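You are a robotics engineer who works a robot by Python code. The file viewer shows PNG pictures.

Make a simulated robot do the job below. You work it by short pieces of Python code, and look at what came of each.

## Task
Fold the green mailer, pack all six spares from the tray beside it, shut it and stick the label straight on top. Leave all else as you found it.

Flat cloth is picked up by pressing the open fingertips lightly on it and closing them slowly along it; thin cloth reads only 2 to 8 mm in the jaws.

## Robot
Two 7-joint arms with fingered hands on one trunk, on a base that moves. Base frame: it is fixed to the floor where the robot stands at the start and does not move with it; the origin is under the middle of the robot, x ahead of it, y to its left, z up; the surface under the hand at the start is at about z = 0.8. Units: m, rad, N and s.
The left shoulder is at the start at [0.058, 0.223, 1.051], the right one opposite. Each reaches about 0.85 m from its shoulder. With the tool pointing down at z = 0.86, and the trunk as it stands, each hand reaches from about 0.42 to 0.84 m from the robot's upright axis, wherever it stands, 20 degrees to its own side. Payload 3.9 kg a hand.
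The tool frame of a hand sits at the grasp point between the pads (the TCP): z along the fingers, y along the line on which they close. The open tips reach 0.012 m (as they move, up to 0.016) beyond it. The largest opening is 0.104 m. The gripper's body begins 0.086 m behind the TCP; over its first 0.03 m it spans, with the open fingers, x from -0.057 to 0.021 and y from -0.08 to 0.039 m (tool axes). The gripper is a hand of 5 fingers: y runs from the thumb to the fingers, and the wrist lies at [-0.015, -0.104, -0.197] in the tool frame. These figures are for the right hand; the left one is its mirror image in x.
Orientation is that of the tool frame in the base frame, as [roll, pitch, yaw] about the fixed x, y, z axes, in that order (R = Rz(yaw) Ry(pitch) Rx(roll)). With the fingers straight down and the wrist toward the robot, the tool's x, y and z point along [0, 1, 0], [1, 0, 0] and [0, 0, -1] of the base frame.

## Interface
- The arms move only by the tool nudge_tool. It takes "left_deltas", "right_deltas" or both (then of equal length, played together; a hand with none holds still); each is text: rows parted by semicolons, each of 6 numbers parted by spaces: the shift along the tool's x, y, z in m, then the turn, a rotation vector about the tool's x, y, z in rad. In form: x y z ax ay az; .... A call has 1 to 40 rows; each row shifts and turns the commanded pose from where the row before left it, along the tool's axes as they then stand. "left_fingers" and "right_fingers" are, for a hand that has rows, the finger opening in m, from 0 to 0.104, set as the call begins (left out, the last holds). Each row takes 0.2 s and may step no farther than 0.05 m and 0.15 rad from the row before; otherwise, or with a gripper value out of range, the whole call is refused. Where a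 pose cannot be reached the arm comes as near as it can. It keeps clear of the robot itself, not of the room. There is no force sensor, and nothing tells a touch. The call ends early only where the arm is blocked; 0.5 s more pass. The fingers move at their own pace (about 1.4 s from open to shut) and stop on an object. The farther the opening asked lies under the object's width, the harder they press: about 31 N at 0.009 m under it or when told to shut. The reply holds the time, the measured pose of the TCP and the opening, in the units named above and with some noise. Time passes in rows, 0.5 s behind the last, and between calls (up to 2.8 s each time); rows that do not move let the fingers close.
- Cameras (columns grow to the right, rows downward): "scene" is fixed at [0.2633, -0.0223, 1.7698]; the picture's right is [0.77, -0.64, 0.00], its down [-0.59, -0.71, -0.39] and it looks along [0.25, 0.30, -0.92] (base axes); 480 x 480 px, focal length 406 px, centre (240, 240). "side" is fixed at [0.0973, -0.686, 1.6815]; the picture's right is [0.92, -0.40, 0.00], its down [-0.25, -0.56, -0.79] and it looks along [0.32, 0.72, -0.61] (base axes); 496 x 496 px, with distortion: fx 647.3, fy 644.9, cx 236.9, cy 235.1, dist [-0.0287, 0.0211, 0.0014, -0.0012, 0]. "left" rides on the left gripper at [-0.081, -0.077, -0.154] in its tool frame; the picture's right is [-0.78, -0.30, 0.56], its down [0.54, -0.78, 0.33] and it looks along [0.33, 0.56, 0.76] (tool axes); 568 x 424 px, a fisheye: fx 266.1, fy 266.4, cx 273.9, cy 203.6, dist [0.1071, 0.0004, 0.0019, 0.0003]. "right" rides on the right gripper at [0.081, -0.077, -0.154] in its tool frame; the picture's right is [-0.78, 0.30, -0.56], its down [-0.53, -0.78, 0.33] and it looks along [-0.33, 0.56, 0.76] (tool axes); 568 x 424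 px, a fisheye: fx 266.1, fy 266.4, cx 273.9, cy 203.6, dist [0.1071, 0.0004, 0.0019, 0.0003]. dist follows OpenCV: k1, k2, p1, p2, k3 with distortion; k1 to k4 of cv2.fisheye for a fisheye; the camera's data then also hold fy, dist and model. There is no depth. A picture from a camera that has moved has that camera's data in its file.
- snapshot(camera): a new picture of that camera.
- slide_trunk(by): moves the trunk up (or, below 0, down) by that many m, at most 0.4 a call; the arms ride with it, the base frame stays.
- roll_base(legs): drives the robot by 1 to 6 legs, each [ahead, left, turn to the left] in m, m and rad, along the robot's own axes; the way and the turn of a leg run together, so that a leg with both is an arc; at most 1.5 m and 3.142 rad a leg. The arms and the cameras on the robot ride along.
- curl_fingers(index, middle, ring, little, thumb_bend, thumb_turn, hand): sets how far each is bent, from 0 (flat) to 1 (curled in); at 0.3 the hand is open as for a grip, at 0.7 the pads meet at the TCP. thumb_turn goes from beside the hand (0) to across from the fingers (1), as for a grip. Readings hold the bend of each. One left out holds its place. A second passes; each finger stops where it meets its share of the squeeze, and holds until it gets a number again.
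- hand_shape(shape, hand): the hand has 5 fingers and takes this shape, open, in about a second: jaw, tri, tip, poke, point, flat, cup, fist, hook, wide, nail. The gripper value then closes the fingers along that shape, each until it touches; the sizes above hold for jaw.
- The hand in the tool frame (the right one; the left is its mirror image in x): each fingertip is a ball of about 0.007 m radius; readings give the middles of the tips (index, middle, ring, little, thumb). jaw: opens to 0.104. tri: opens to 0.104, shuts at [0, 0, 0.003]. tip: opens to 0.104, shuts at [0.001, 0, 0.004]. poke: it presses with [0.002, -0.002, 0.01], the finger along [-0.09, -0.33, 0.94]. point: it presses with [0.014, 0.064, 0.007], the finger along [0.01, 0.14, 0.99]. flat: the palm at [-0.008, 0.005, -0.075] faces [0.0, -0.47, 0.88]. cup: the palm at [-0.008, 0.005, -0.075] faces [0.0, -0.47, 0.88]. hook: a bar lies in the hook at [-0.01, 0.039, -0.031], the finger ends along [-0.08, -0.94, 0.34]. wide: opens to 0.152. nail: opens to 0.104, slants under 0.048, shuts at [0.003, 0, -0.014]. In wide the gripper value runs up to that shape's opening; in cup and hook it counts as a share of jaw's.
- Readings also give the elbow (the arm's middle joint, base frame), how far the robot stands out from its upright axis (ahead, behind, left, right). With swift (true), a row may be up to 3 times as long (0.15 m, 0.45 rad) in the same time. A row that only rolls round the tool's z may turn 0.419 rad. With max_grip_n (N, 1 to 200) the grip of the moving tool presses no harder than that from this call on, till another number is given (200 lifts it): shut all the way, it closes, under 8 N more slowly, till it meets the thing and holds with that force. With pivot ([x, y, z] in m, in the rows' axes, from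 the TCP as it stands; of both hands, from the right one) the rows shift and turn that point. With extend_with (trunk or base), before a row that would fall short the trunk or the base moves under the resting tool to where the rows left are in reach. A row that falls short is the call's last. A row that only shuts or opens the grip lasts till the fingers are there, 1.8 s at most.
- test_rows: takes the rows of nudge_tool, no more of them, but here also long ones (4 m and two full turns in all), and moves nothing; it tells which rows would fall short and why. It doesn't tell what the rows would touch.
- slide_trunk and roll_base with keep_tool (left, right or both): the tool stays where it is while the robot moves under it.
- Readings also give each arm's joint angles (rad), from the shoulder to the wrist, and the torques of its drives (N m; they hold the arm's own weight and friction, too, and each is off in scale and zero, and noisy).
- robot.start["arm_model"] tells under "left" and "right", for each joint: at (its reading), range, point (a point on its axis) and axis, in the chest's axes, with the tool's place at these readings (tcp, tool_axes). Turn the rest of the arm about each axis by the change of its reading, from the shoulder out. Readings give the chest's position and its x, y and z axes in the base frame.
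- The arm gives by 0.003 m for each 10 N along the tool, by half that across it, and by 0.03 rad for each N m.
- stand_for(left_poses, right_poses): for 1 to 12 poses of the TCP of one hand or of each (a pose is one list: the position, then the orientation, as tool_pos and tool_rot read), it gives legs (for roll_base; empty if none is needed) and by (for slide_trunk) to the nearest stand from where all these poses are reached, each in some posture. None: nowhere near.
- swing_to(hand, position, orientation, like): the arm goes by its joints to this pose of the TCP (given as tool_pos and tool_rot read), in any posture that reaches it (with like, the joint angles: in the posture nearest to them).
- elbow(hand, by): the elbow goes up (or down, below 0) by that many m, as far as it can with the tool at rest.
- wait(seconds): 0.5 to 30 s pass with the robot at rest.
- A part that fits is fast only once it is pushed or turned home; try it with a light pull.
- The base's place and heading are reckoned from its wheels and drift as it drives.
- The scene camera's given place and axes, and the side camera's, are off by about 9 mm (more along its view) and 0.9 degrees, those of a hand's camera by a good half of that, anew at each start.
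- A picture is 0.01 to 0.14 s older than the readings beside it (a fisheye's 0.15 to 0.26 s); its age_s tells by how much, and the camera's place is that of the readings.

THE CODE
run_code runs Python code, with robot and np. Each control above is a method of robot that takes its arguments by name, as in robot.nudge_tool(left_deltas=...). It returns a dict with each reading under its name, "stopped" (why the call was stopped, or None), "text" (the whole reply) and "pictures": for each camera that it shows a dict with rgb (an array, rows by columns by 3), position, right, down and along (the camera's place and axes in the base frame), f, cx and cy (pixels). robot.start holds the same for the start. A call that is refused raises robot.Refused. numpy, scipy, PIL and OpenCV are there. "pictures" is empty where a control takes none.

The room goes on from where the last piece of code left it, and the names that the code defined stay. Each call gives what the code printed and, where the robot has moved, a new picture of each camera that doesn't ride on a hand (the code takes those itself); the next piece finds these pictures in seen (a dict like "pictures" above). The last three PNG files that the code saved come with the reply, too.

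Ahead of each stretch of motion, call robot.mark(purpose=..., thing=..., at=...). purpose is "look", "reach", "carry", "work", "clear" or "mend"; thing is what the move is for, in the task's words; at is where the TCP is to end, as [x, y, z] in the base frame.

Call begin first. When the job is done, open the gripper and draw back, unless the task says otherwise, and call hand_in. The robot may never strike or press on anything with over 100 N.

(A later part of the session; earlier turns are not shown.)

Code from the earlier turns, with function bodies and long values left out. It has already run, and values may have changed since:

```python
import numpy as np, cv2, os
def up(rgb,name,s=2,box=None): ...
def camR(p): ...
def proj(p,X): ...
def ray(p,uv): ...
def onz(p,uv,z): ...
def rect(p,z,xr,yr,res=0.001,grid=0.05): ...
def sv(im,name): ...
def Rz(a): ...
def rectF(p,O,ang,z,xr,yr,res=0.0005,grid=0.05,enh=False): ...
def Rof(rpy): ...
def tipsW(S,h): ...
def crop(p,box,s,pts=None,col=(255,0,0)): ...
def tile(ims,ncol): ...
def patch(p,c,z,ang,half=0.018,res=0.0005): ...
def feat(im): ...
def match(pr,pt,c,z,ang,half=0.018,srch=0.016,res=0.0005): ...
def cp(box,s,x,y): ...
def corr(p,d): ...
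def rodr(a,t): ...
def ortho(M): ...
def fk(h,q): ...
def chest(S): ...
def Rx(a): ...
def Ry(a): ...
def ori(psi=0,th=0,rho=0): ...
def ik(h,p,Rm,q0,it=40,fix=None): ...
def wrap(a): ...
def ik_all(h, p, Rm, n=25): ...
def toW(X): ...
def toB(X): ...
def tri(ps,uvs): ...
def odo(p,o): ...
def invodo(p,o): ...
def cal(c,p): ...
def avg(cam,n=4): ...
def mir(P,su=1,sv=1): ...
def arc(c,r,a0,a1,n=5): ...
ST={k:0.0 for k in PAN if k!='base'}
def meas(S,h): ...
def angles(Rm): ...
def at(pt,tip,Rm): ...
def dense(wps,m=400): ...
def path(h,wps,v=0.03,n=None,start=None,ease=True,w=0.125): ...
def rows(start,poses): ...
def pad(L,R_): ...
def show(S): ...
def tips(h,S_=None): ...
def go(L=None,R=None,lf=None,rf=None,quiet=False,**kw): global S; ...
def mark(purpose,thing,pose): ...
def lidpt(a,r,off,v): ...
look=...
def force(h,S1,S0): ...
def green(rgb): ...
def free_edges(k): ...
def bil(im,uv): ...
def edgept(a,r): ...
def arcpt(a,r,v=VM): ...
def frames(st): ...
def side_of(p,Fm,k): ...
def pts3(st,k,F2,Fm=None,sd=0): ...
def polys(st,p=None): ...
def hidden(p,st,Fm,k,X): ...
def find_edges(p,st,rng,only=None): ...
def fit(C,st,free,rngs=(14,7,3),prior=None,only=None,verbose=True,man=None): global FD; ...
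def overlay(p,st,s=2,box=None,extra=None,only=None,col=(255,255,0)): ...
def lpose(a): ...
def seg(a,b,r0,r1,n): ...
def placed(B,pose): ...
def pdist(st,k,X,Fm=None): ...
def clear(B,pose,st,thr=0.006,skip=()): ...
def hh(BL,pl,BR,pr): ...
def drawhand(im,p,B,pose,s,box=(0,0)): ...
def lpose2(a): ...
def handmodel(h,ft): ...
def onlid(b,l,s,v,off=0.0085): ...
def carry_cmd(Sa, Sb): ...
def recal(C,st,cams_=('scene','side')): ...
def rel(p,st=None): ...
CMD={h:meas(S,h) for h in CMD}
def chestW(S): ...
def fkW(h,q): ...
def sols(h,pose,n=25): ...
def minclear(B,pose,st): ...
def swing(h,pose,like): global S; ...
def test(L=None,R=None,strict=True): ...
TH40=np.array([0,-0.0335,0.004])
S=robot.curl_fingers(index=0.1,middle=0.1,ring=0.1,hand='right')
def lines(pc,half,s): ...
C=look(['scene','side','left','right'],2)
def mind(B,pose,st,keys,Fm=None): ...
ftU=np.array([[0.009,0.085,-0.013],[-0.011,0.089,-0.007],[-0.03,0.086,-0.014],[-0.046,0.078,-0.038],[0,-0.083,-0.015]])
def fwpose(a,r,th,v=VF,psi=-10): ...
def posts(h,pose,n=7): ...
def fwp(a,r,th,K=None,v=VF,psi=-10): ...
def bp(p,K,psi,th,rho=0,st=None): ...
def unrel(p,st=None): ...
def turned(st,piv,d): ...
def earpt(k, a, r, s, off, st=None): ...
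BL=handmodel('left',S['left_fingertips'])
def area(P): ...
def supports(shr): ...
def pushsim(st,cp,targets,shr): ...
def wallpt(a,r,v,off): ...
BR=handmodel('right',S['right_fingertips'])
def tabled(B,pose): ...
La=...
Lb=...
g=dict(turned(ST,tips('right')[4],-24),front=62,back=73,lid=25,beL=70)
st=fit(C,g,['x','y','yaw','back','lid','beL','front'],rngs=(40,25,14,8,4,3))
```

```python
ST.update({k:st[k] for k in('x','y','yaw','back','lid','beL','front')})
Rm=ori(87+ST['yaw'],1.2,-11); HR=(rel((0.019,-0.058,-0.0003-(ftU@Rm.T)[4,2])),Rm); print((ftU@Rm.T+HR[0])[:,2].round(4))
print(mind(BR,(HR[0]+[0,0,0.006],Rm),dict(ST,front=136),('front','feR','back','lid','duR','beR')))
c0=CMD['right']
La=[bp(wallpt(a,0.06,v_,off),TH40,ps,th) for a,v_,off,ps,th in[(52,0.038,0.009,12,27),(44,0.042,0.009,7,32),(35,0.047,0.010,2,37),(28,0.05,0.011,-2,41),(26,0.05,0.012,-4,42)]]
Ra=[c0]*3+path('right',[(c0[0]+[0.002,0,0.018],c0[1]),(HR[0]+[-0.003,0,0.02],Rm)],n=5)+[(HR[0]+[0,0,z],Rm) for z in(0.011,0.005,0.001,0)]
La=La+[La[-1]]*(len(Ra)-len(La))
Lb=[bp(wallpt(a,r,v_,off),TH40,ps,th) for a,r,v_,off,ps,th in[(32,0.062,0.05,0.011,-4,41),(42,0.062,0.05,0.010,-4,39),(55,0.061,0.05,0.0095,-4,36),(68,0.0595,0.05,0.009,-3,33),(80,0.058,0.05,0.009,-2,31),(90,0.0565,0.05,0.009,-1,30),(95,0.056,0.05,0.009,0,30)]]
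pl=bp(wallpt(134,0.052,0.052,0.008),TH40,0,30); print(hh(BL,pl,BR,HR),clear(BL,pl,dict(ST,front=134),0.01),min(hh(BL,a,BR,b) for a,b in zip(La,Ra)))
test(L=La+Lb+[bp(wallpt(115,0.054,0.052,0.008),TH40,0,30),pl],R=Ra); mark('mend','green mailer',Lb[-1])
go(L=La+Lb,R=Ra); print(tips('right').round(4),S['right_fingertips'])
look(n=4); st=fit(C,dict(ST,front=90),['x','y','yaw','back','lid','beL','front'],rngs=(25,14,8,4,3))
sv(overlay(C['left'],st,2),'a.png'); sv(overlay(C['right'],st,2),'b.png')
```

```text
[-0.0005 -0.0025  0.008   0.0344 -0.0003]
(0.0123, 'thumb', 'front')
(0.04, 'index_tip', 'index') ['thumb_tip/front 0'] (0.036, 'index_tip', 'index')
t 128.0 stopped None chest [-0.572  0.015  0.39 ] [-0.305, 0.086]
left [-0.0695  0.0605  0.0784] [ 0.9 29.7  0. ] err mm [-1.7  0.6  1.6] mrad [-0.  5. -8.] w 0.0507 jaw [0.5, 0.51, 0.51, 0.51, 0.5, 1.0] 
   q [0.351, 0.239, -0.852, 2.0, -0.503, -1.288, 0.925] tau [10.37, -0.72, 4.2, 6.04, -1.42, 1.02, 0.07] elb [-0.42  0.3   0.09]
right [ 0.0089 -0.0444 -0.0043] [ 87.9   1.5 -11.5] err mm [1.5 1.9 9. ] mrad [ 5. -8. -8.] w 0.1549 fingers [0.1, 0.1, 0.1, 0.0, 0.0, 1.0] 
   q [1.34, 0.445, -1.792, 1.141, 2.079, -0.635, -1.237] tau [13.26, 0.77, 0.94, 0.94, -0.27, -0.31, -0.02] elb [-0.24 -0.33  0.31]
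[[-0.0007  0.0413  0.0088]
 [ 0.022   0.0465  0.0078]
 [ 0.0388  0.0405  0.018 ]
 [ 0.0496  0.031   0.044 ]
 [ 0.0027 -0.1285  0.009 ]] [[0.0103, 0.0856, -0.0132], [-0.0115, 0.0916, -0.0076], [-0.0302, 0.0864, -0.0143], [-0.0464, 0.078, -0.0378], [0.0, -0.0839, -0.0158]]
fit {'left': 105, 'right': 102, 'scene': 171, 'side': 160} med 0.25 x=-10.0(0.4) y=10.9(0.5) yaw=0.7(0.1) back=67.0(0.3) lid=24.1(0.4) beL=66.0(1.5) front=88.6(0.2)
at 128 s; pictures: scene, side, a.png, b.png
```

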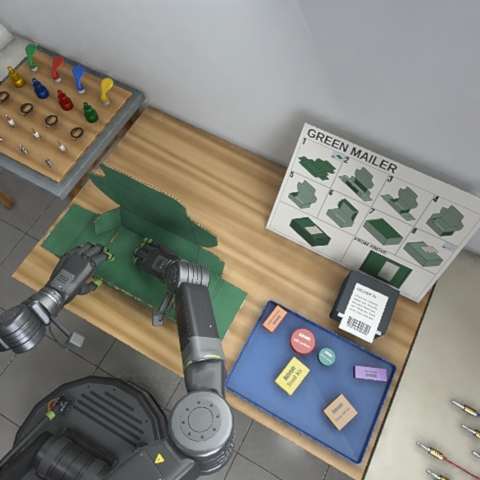

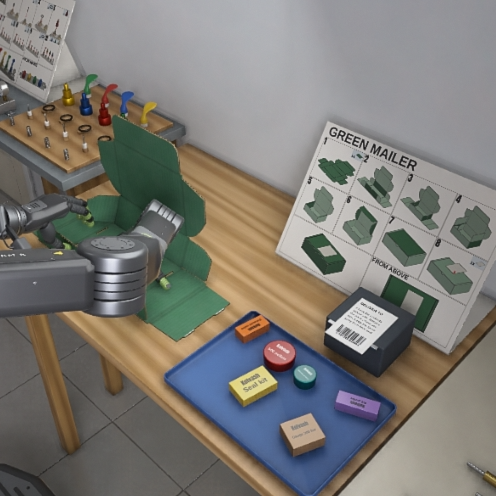

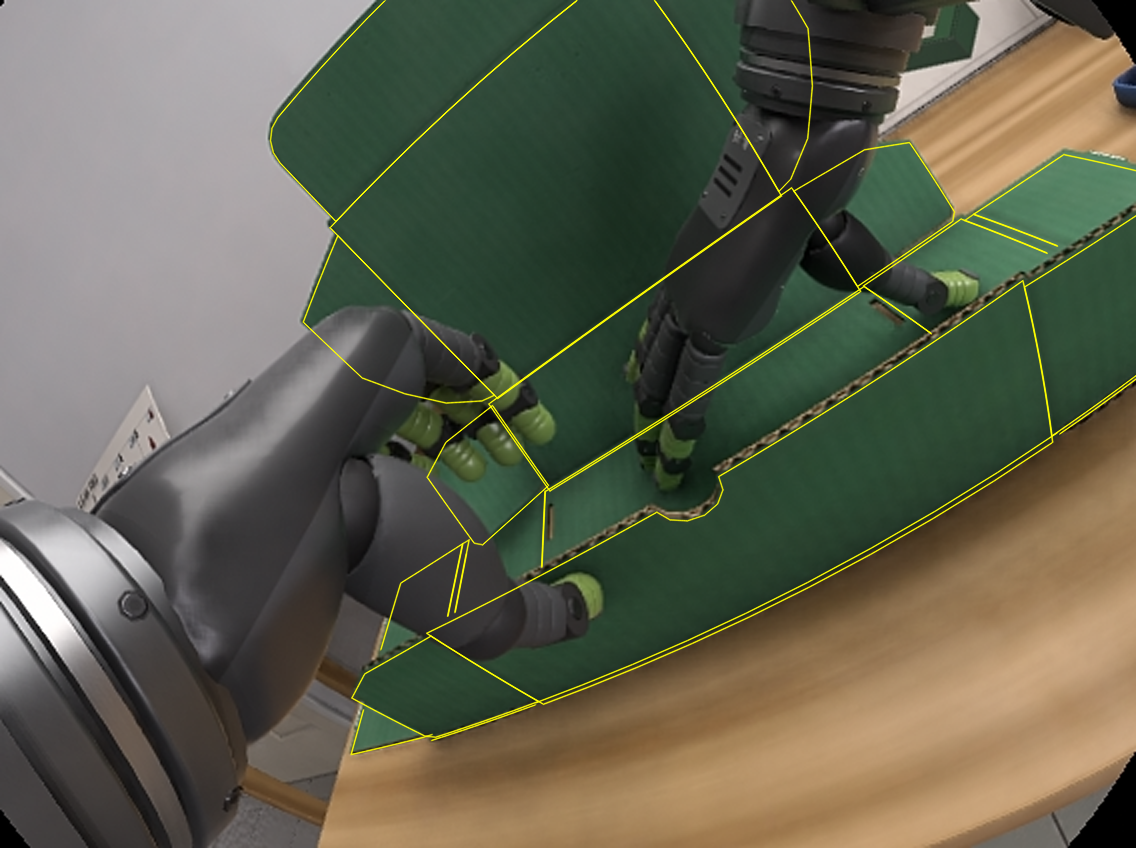

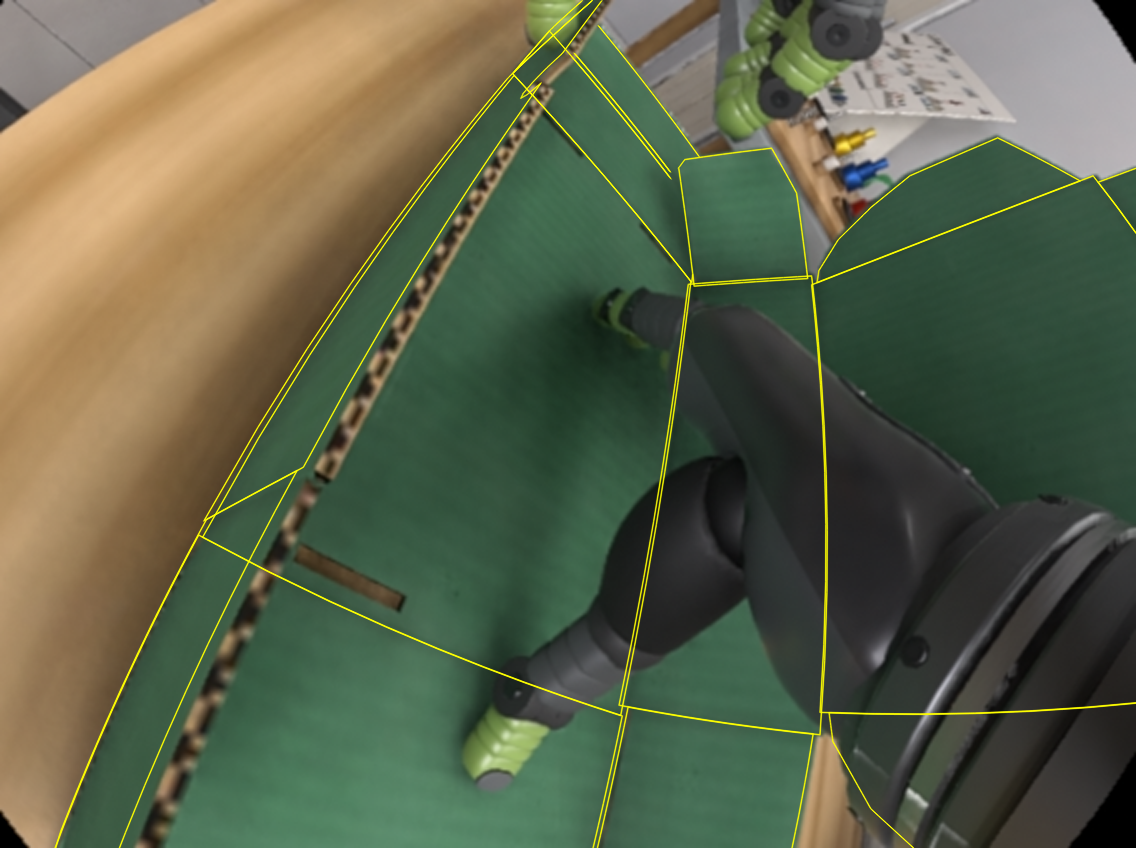

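```python
ST.update({k:st[k] for k in('x','y','yaw','back','lid','beL','front')})
Lb=[bp(wallpt(a,r,0.051,off),TH40,0,th) for a,r,off,th in[(97,0.056,0.009,29.5),(106,0.0555,0.009,29),(116,0.055,0.0085,28.5),(126,0.0545,0.008,28),(133,0.054,0.008,28),(137,0.054,0.008,28),(138,0.054,0.008,28)]]
test(L=Lb); mark('work','green mailer',Lb[-1])
go(L=Lb)
look(n=4); st=fit(C,dict(ST,front=132),['x','y','yaw','back','lid','beL','front'],rngs=(14,8,4,3))
sv(overlay(C['left'],st,2),'a.png'); sv(overlay(C['right'],st,2),'b.png')
```

```text
t 129.7 stopped None chest [-0.572  0.015  0.39 ] [-0.305, 0.086]
left [-0.0262  0.0607  0.0644] [ 0.4 27.6 -0. ] err mm [-1.6 -1.1  3.1] mrad [-0.  7. -4.] w 0.0489 jaw [0.5, 0.51, 0.51, 0.51, 0.52, 1.0] 
   q [0.428, 0.215, -0.805, 1.845, -0.403, -1.204, 0.906] tau [11.41, -0.55, 4.35, 5.09, -0.99, 0.83, 0.01] elb [-0.4  0.3  0.1]
right [ 0.0091 -0.0444 -0.0043] [ 87.9   1.5 -11.5] err mm [1.7 1.8 9. ] mrad [ 5. -8. -9.] w 0.1549 fingers [0.1, 0.1, 0.1, 0.0, 0.0, 1.0] 
   q [1.342, 0.445, -1.794, 1.141, 2.079, -0.634, -1.234] tau [13.33, 0.14, 1.45, 0.48, -0.26, -0.57, -0.06] elb [-0.24 -0.33  0.31]
fit {'left': 101, 'right': 98, 'scene': 183, 'side': 161} med 0.29 x=-9.3(0.4) y=11.4(0.5) yaw=0.3(0.0) back=66.8(0.3) lid=24.3(0.4) beL=65.6(1.7) front=119.7(1.0)
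at 130 s; pictures: scene, side, a.png, b.png
```

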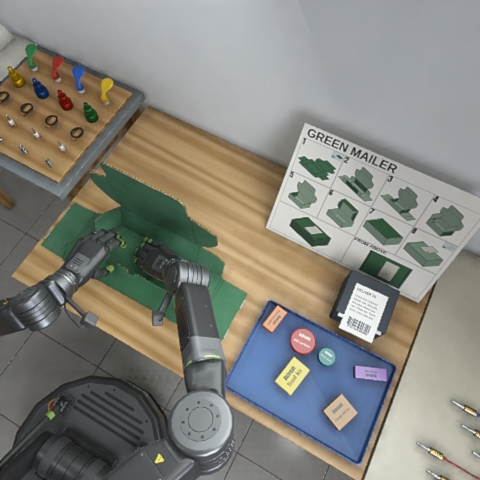

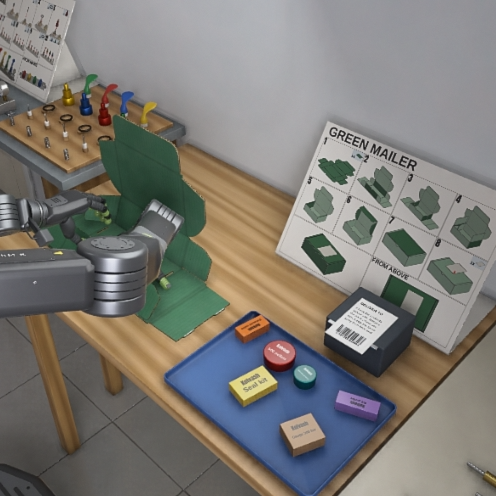

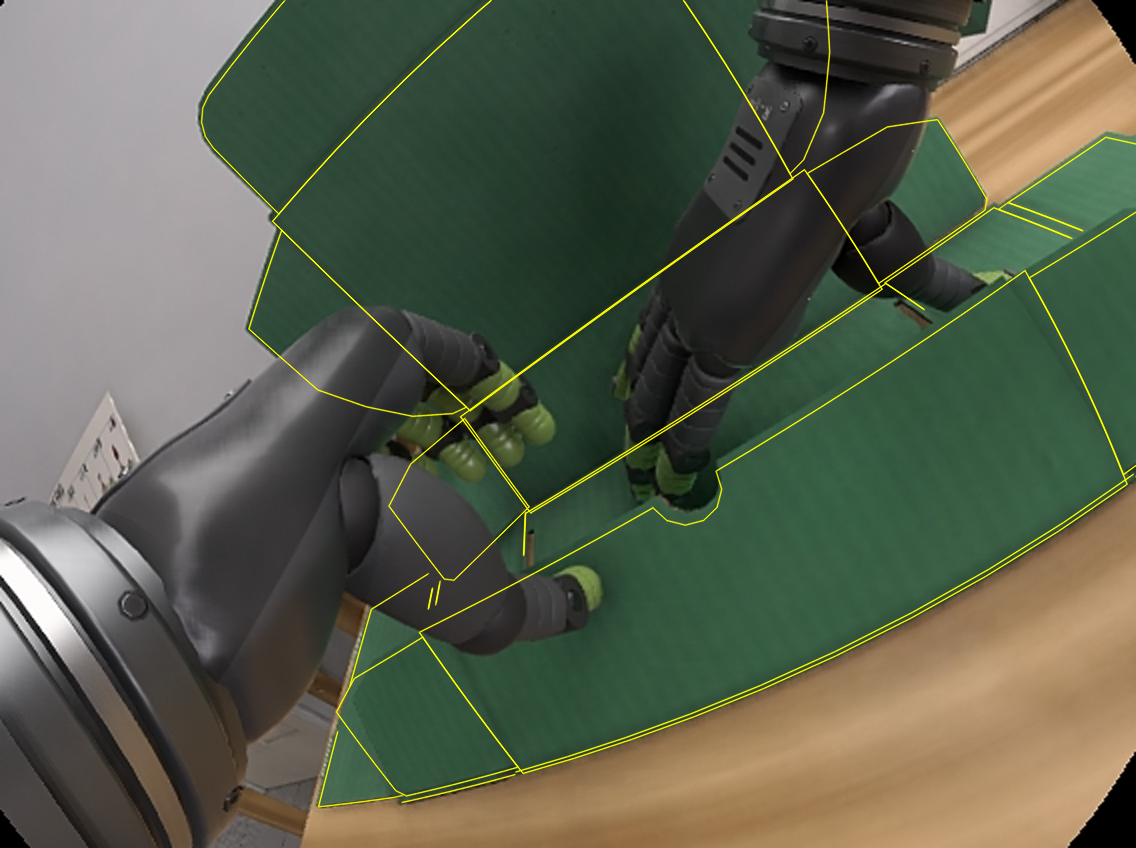

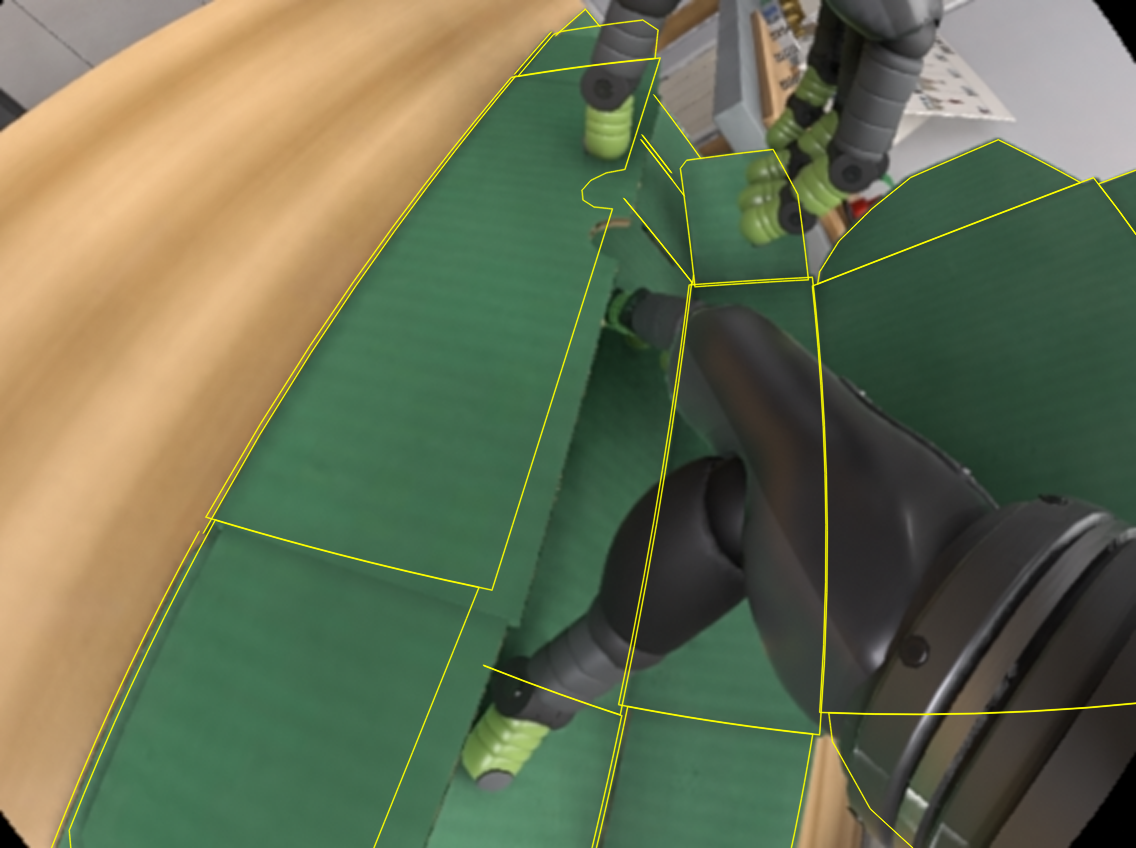

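```python
st=fit(C,dict(ST,front=130),['x','y','yaw','front'],rngs=(4,3),man=[('right','front',(-0.1478,-0.115),np.array([515/2-.5,625/2-.5])),('left','front',(-0.1478,-0.011),np.array([714/2-.5,462/2-.5]))]*4)
ST.update({k:st[k] for k in('x','y','yaw')})
if st['front']>127:
    Z3=np.zeros(3)
    Lb=[bp(wallpt(a,0.054,0.052,0.009),TH40,0,th) for a,th in[(128,27),(114,24),(98,21),(82,18),(66,15.5)]]+[bp(wallpt(a,0.053,0.055,0),Z3,0,14) for a in(79,77)]
    test(L=Lb); mark('reach','green mailer',Lb[-1])
    go(L=Lb)
    look(n=4); st=fit(C,dict(ST,front=73),['x','y','yaw','back','lid','beL','front'],rngs=(20,12,6,3))
    sv(overlay(C['left'],st,2),'a.png'); sv(overlay(C['right'],st,2),'b.png')
```

```text
fit {'left': 95, 'right': 96, 'scene': 179, 'side': 162} med 0.28 x=-9.2(0.4) y=11.1(0.4) yaw=0.3(0.0) front=132.2(0.8)
t 131.5 stopped None chest [-0.571  0.015  0.389] [-0.305, 0.086]
left [-0.0984  0.0663  0.0515] [ 0.4 13.9 -0. ] err mm [-0.5  0.7 -0.1] mrad [-0.  2.  1.] w 0.0499 jaw [0.5, 0.51, 0.51, 0.51, 0.51, 1.0] 
   q [0.365, 0.229, -0.791, 2.025, -0.237, -1.477, 0.808] tau [8.89, -0.85, 2.95, 6.07, -0.75, 0.57, 0.04] elb [-0.42  0.3   0.09]
right [ 0.0092 -0.0444 -0.0044] [ 87.9   1.5 -11.4] err mm [1.8 1.9 8.9] mrad [ 5. -7. -9.] w 0.1549 fingers [0.1, 0.1, 0.1, 0.0, 0.0, 1.0] 
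   q [1.34, 0.445, -1.792, 1.14, 2.079, -0.634, -1.237] tau [13.49, 0.96, 1.16, 0.29, -0.34, -0.43, 0.01] elb [-0.24 -0.33  0.31]
fit {'left': 105, 'right': 74, 'scene': 198, 'side': 169} med 0.27 x=-9.6(0.4) y=12.0(0.5) yaw=0.3(0.1) back=66.6(0.3) lid=24.4(0.4) beL=66.4(1.4) front=66.4(0.2)
at 132 s; pictures: scene, side, a.png, b.png
```

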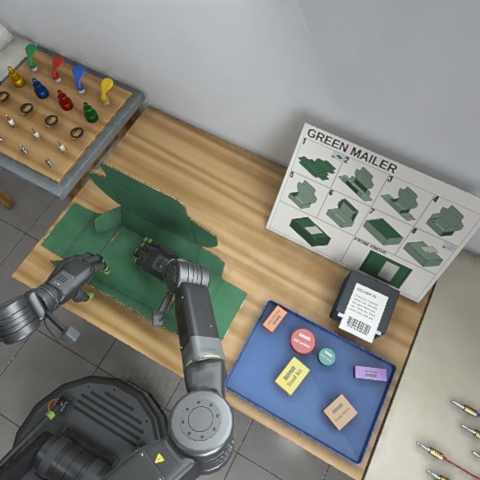

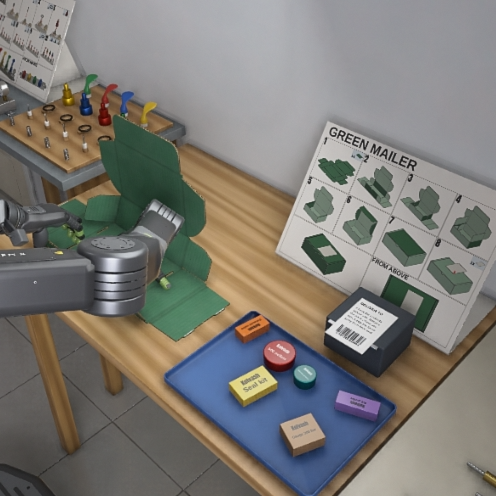

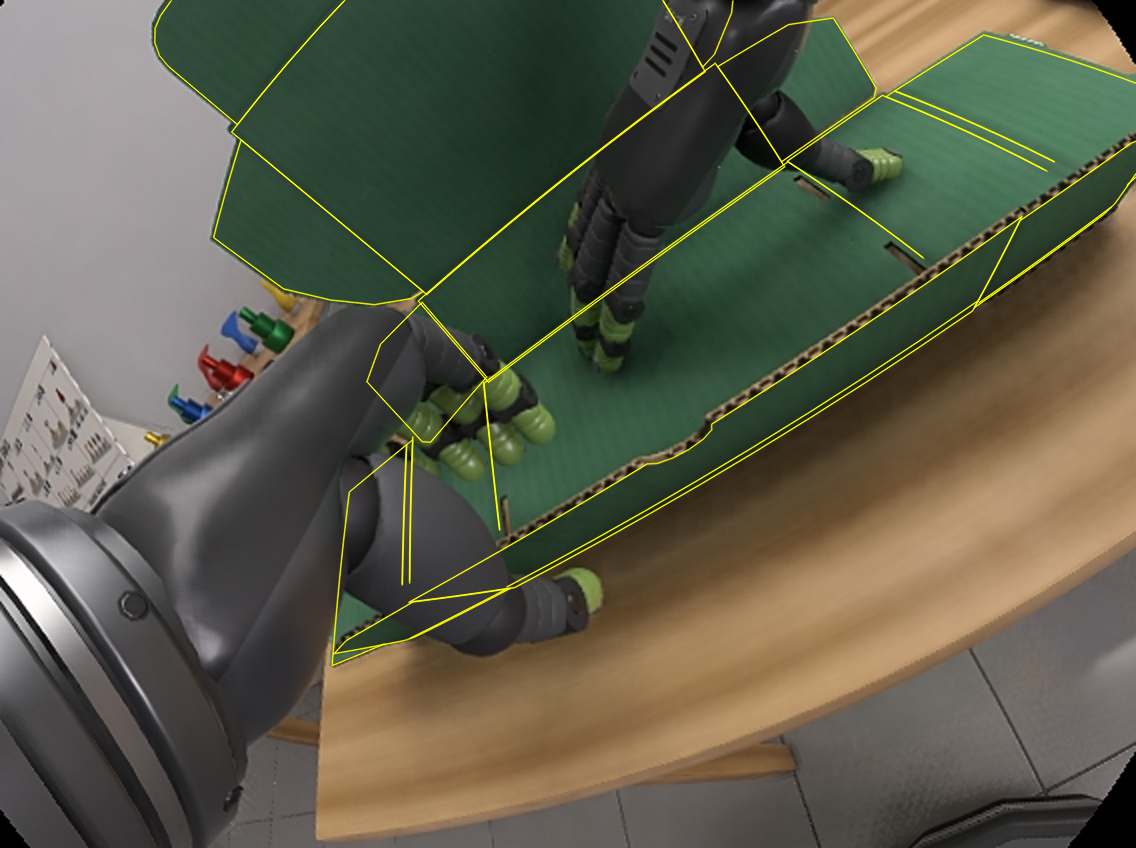

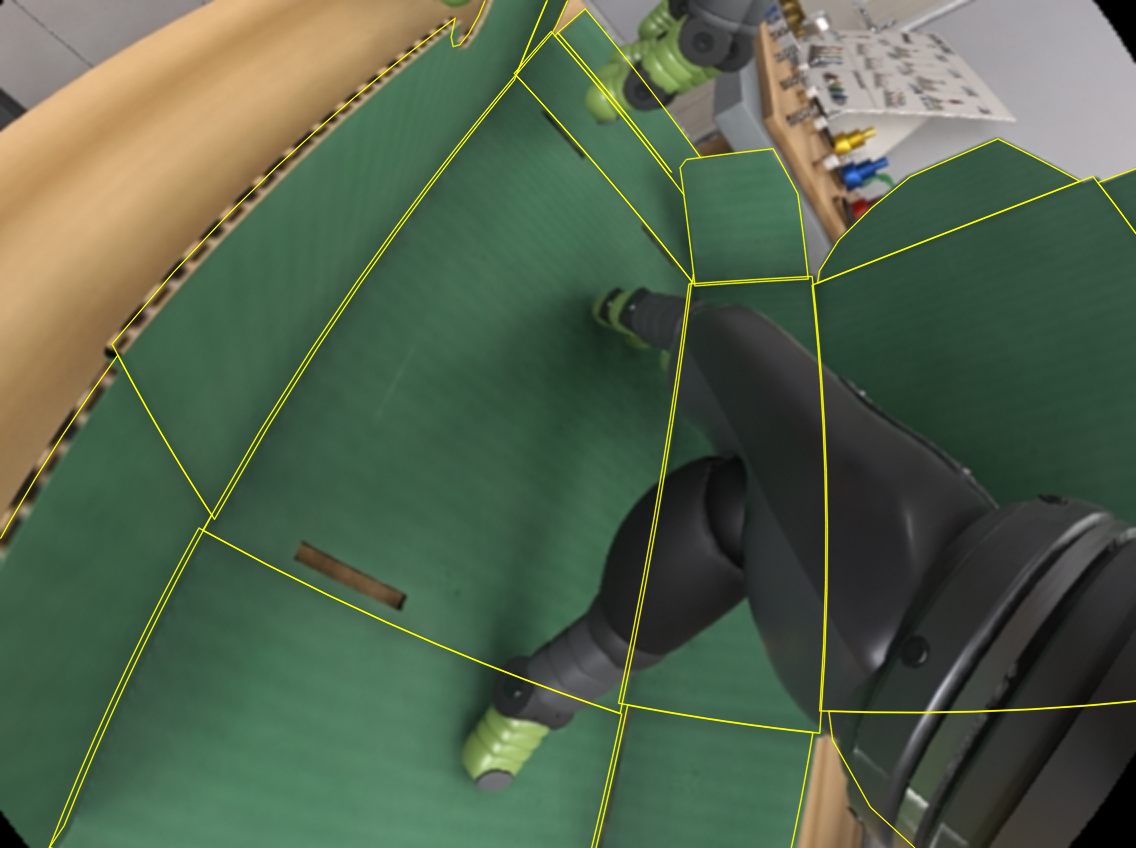

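```python
ST.update({k:st[k] for k in('x','y','yaw','back','lid','beL','front')})
pin=bp(wallpt(67,0.053,0.055,0),Z3,0,21)
La=path('left',[pin],n=2)+[pin]*3
mark('reach','green mailer',pin); go(L=La,lf=0.0,max_grip_n=10)
SN=dict(ST,x=-0.048,y=0.061); dW=np.array([SN['x']-ST['x'],SN['y']-ST['y'],0])
def holdR(st,u=0.016,v=-0.072,z=-0.0003):
    Rm=ori(87+st['yaw'],1.3,-11); return (rel((u,v,z-(ftU@Rm.T)[4,2]),st),Rm)
HR=holdR(SN); c0=CMD['right']; fs=[0.04,0.14,0.3,0.5,0.7,0.86,0.96,1]
Lb=[pin]*2+[(pin[0]+dW*f,pin[1]) for f in fs]
Rb=[(c0[0]+[0,0,z],c0[1]) for z in(0.008,0.018)]+[(c0[0]+(HR[0]-c0[0])*f+[0,0,0.022],HR[1]) for f in fs]+[(HR[0]+[0,0,z],HR[1]) for z in(0.012,0.005,0.001,0)]
Lb+=[Lb[-1]]*4
test(L=Lb,R=Rb); mark('carry','green mailer',Lb[-1]); go(L=Lb,R=Rb); print(tips('right').round(4))
look(n=4); st=fit(C,SN,['x','y','yaw','back','lid','beL','front'],rngs=(20,12,6,3))
sv(overlay(C['left'],st,2),'a.png'); sv(overlay(C['scene'],st,4,(0,120,260,360)),'b.png')
```

```text
t 133.0 stopped None chest [-0.571  0.015  0.389] [-0.305, 0.086]
left [-0.1074  0.0664  0.0482] [ 0.2 21.1 -0. ] err mm [-0.3 -0.  -0.6] mrad [ 0. -1. -3.] w 0.0092 jaw [0.66, 0.68, 0.67, 0.65, 0.65, 1.0] 
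   q [0.29, 0.267, -0.843, 2.063, -0.398, -1.372, 0.883] tau [8.33, -1.32, 3.03, 6.12, -0.76, 0.61, 0.01] elb [-0.44  0.31  0.08]
right [ 0.0092 -0.0444 -0.0044] [ 87.9   1.5 -11.4] err mm [1.8 1.9 8.9] mrad [ 5. -7. -8.] w 0.1549 fingers [0.1, 0.1, 0.1, 0.0, 0.0, 1.0] 
   q [1.34, 0.445, -1.792, 1.14, 2.079, -0.635, -1.237] tau [13.24, 0.34, 1.16, 0.22, -0.26, -0.52, -0.06] elb [-0.24 -0.33  0.31]
t 136.6 stopped None chest [-0.572  0.016  0.39 ] [-0.305, 0.086]
left [-0.1473  0.117   0.049 ] [ 0.2 21.1  0.1] err mm [-1.8  1.5  0.2] mrad [ 1. -1. -2.] w 0.0 jaw [0.71, 0.71, 0.71, 0.72, 0.69, 1.0] 
   q [0.171, 0.435, -0.801, 2.236, -0.374, -1.356, 0.906] tau [7.35, 0.74, 3.17, 8.21, -0.99, 0.84, 0.08] elb [-0.48  0.37  0.09]
right [-0.033  -0.0091 -0.0049] [ 87.6   2.1 -11.4] err mm [-1.4  1.8  8.2] mrad [14. -8.  4.] w 0.1524 fingers [0.11, 0.1, 0.1, 0.0, 0.0, 1.0] 
   q [1.412, 0.442, -1.937, 1.342, 1.974, -0.466, -0.991] tau [12.23, 0.97, 1.5, -1.3, -0.34, -0.06, -0.01] elb [-0.23 -0.33  0.33]
[[-0.041   0.0744  0.0066]
 [-0.0188  0.0821  0.0078]
 [-0.0027  0.0753  0.0183]
 [ 0.0082  0.0655  0.0442]
 [-0.0392 -0.0937  0.0078]]
fit {'left': 118, 'right': 101, 'scene': 192, 'side': 151} med 0.29 x=-43.6(0.4) y=72.0(0.4) yaw=6.2(0.1) back=66.8(0.4) lid=24.2(0.4) beL=65.5(1.7) front=64.2(0.2)
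at 137 s; pictures: scene, side, a.png, b.png
```

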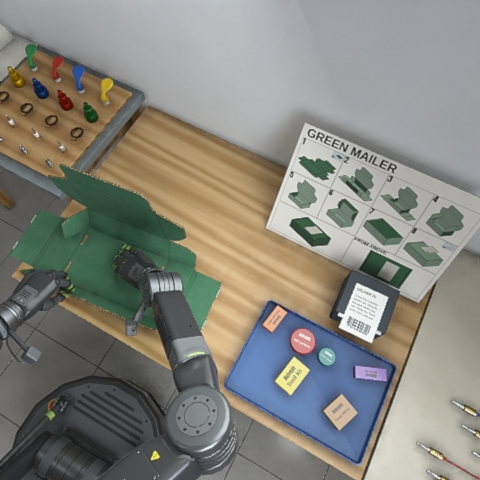

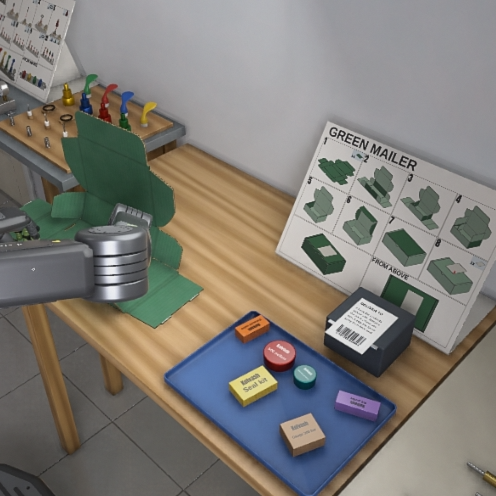

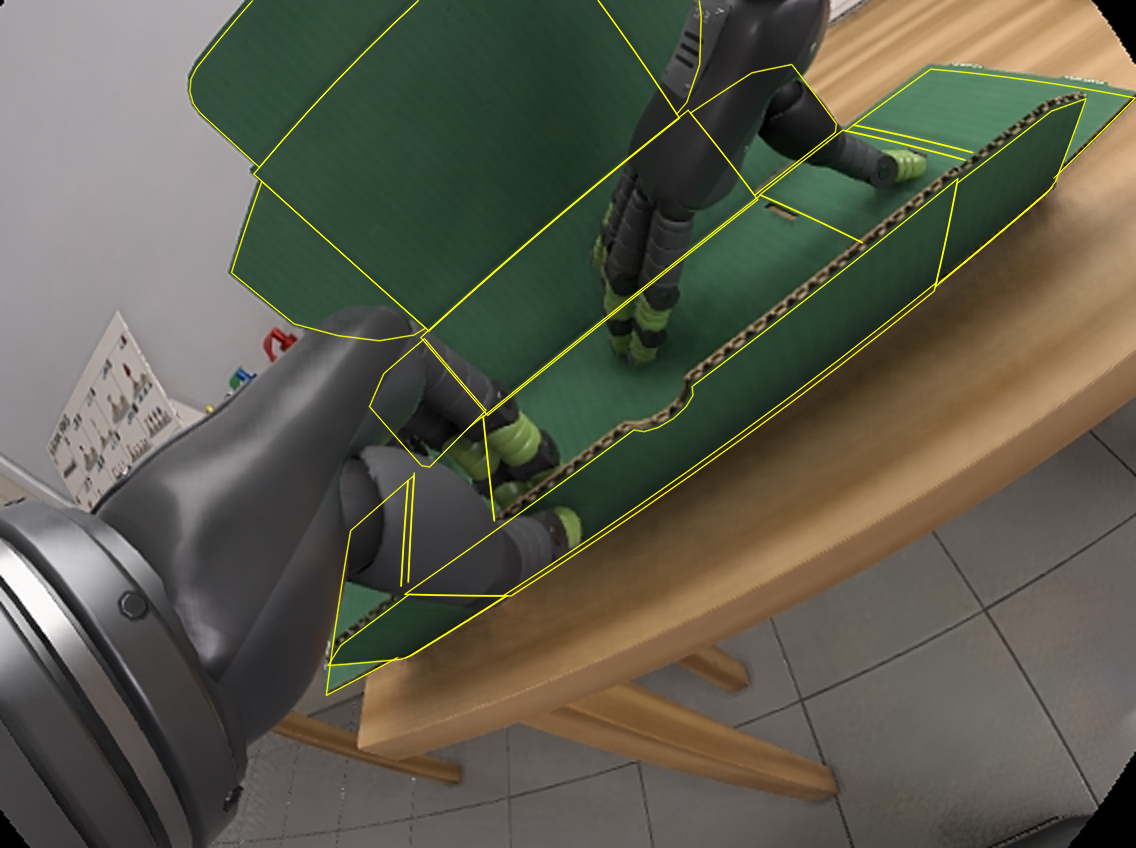

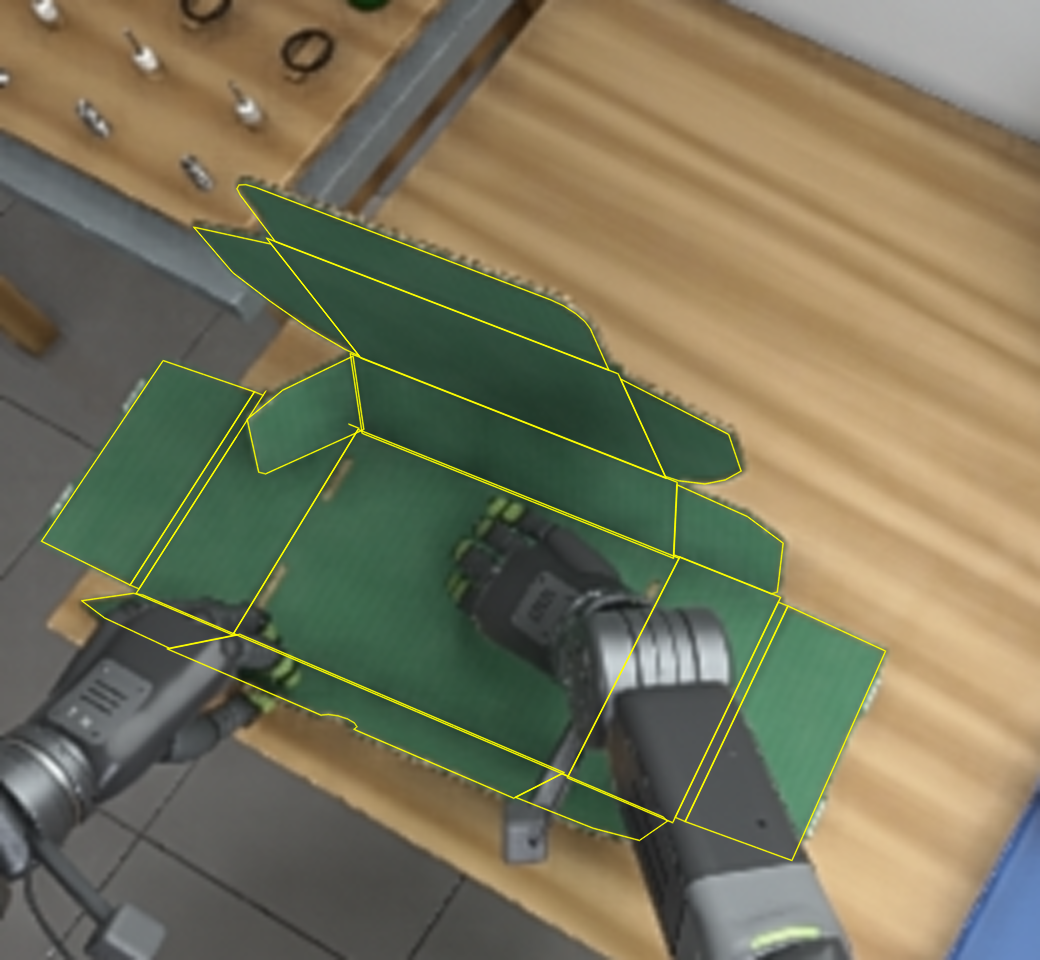

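```python
ST.update({k:st[k] for k in('x','y','yaw','back','lid','beL')}); ST['front']=66
BR=handmodel('right',S['right_fingertips'])
La=[CMD['left']]*2+path('left',[bp(wallpt(66,0.05,0.10,0.028),TH40,-22,23),bp(earpt('feL',0,0.046,0.043,0.02),TH40,-42,25)],v=0.025,w=0.11)
arc=[(6,-45,0.0125),(20,-48,0.0105),(36,-51,0.010),(54,-54,0.010),(72,-57,0.010),(90,-60,0.010),(106,-62,0.010),(120,-64,0.010),(130,-65,0.010),(135,-65,0.010),(136,-65,0.010)]
Lb=[bp(earpt('feL',a,0.046,0.043,off,dict(ST,front=66+6*np.cos(np.radians(a)))),TH40,ps,25) for a,ps,off in arc]
for p_ in La[2:]: print(clear(BL,p_,ST,0.005),end=' ')
for p_,a in zip(Lb,arc): print(clear(BL,p_,dict(ST,feL=a[0]),0.004),hh(BL,p_,BR,CMD['right'])[0],end=' ')
test(L=La+Lb); mark('work','green mailer',Lb[-1]); go(L=La+Lb,lf=0.05,max_grip_n=200)
look(n=4); st=fit(C,dict(ST,feL=133),['x','y','yaw','back','lid','beL','front','feL'],rngs=(12,6,3))
sv(overlay(C['left'],st,2),'a.png'); sv(overlay(C['right'],st,2),'b.png'); sv(overlay(C['scene'],st,6,(0,180,170,350)),'c.png')
```

```text
[] [] [] [] [] [] [] [] ['thumb_tip/feL -2', 'thumb/feL 1'] 0.127 ['thumb_tip/feL -3', 'thumb/feL 1'] 0.124 ['thumb_tip/feL -3', 'thumb/feL 3'] 0.118 ['thumb_tip/feL -1'] 0.11 ['thumb_tip/feL -0'] 0.1 ['thumb_tip/feL 0'] 0.089 ['thumb_tip/feL 0'] 0.079 ['thumb_tip/feL -0'] 0.071 ['thumb_tip/feL -1'] 0.067 ['thumb_tip/feL -1'] 0.065 ['thumb_tip/feL -1'] 0.065 t 142.8 stopped None chest [-0.572  0.016  0.388] [-0.305, 0.086]
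left [-0.1012  0.1286  0.0747] [-58.8  24.9   0.1] err mm [-0.8 -0.5  1.9] mrad [ 3. -1.  1.] w 0.049 jaw [0.51, 0.51, 0.51, 0.51, 0.51, 1.0] 
   q [1.19, 1.016, -1.649, 1.902, 1.616, -0.18, -0.436] tau [11.2, 2.77, 7.1, 2.57, 0.22, 0.9, 0.0] elb [-0.36  0.51  0.31]
right [-0.0322 -0.01   -0.005 ] [ 87.5   2.2 -11.4] err mm [-0.6  0.9  8.1] mrad [16. -8.  3.] w 0.1519 fingers [0.11, 0.1, 0.1, 0.0, 0.0, 1.0] 
   q [1.415, 0.443, -1.937, 1.346, 1.976, -0.466, -0.991] tau [13.15, 0.8, 1.0, -0.53, -0.47, -0.04, 0.06] elb [-0.23 -0.33  0.32]
fit {'left': 128, 'right': 86, 'scene': 183, 'side': 143} med 0.25 x=-42.9(0.5) y=72.0(0.4) yaw=6.0(0.1) back=67.0(0.4) lid=24.0(0.4) beL=66.3(0.6) front=64.3(0.2) feL=136.6(0.7)
at 143 s; pictures: scene, side, a.png, b.png, c.png
```

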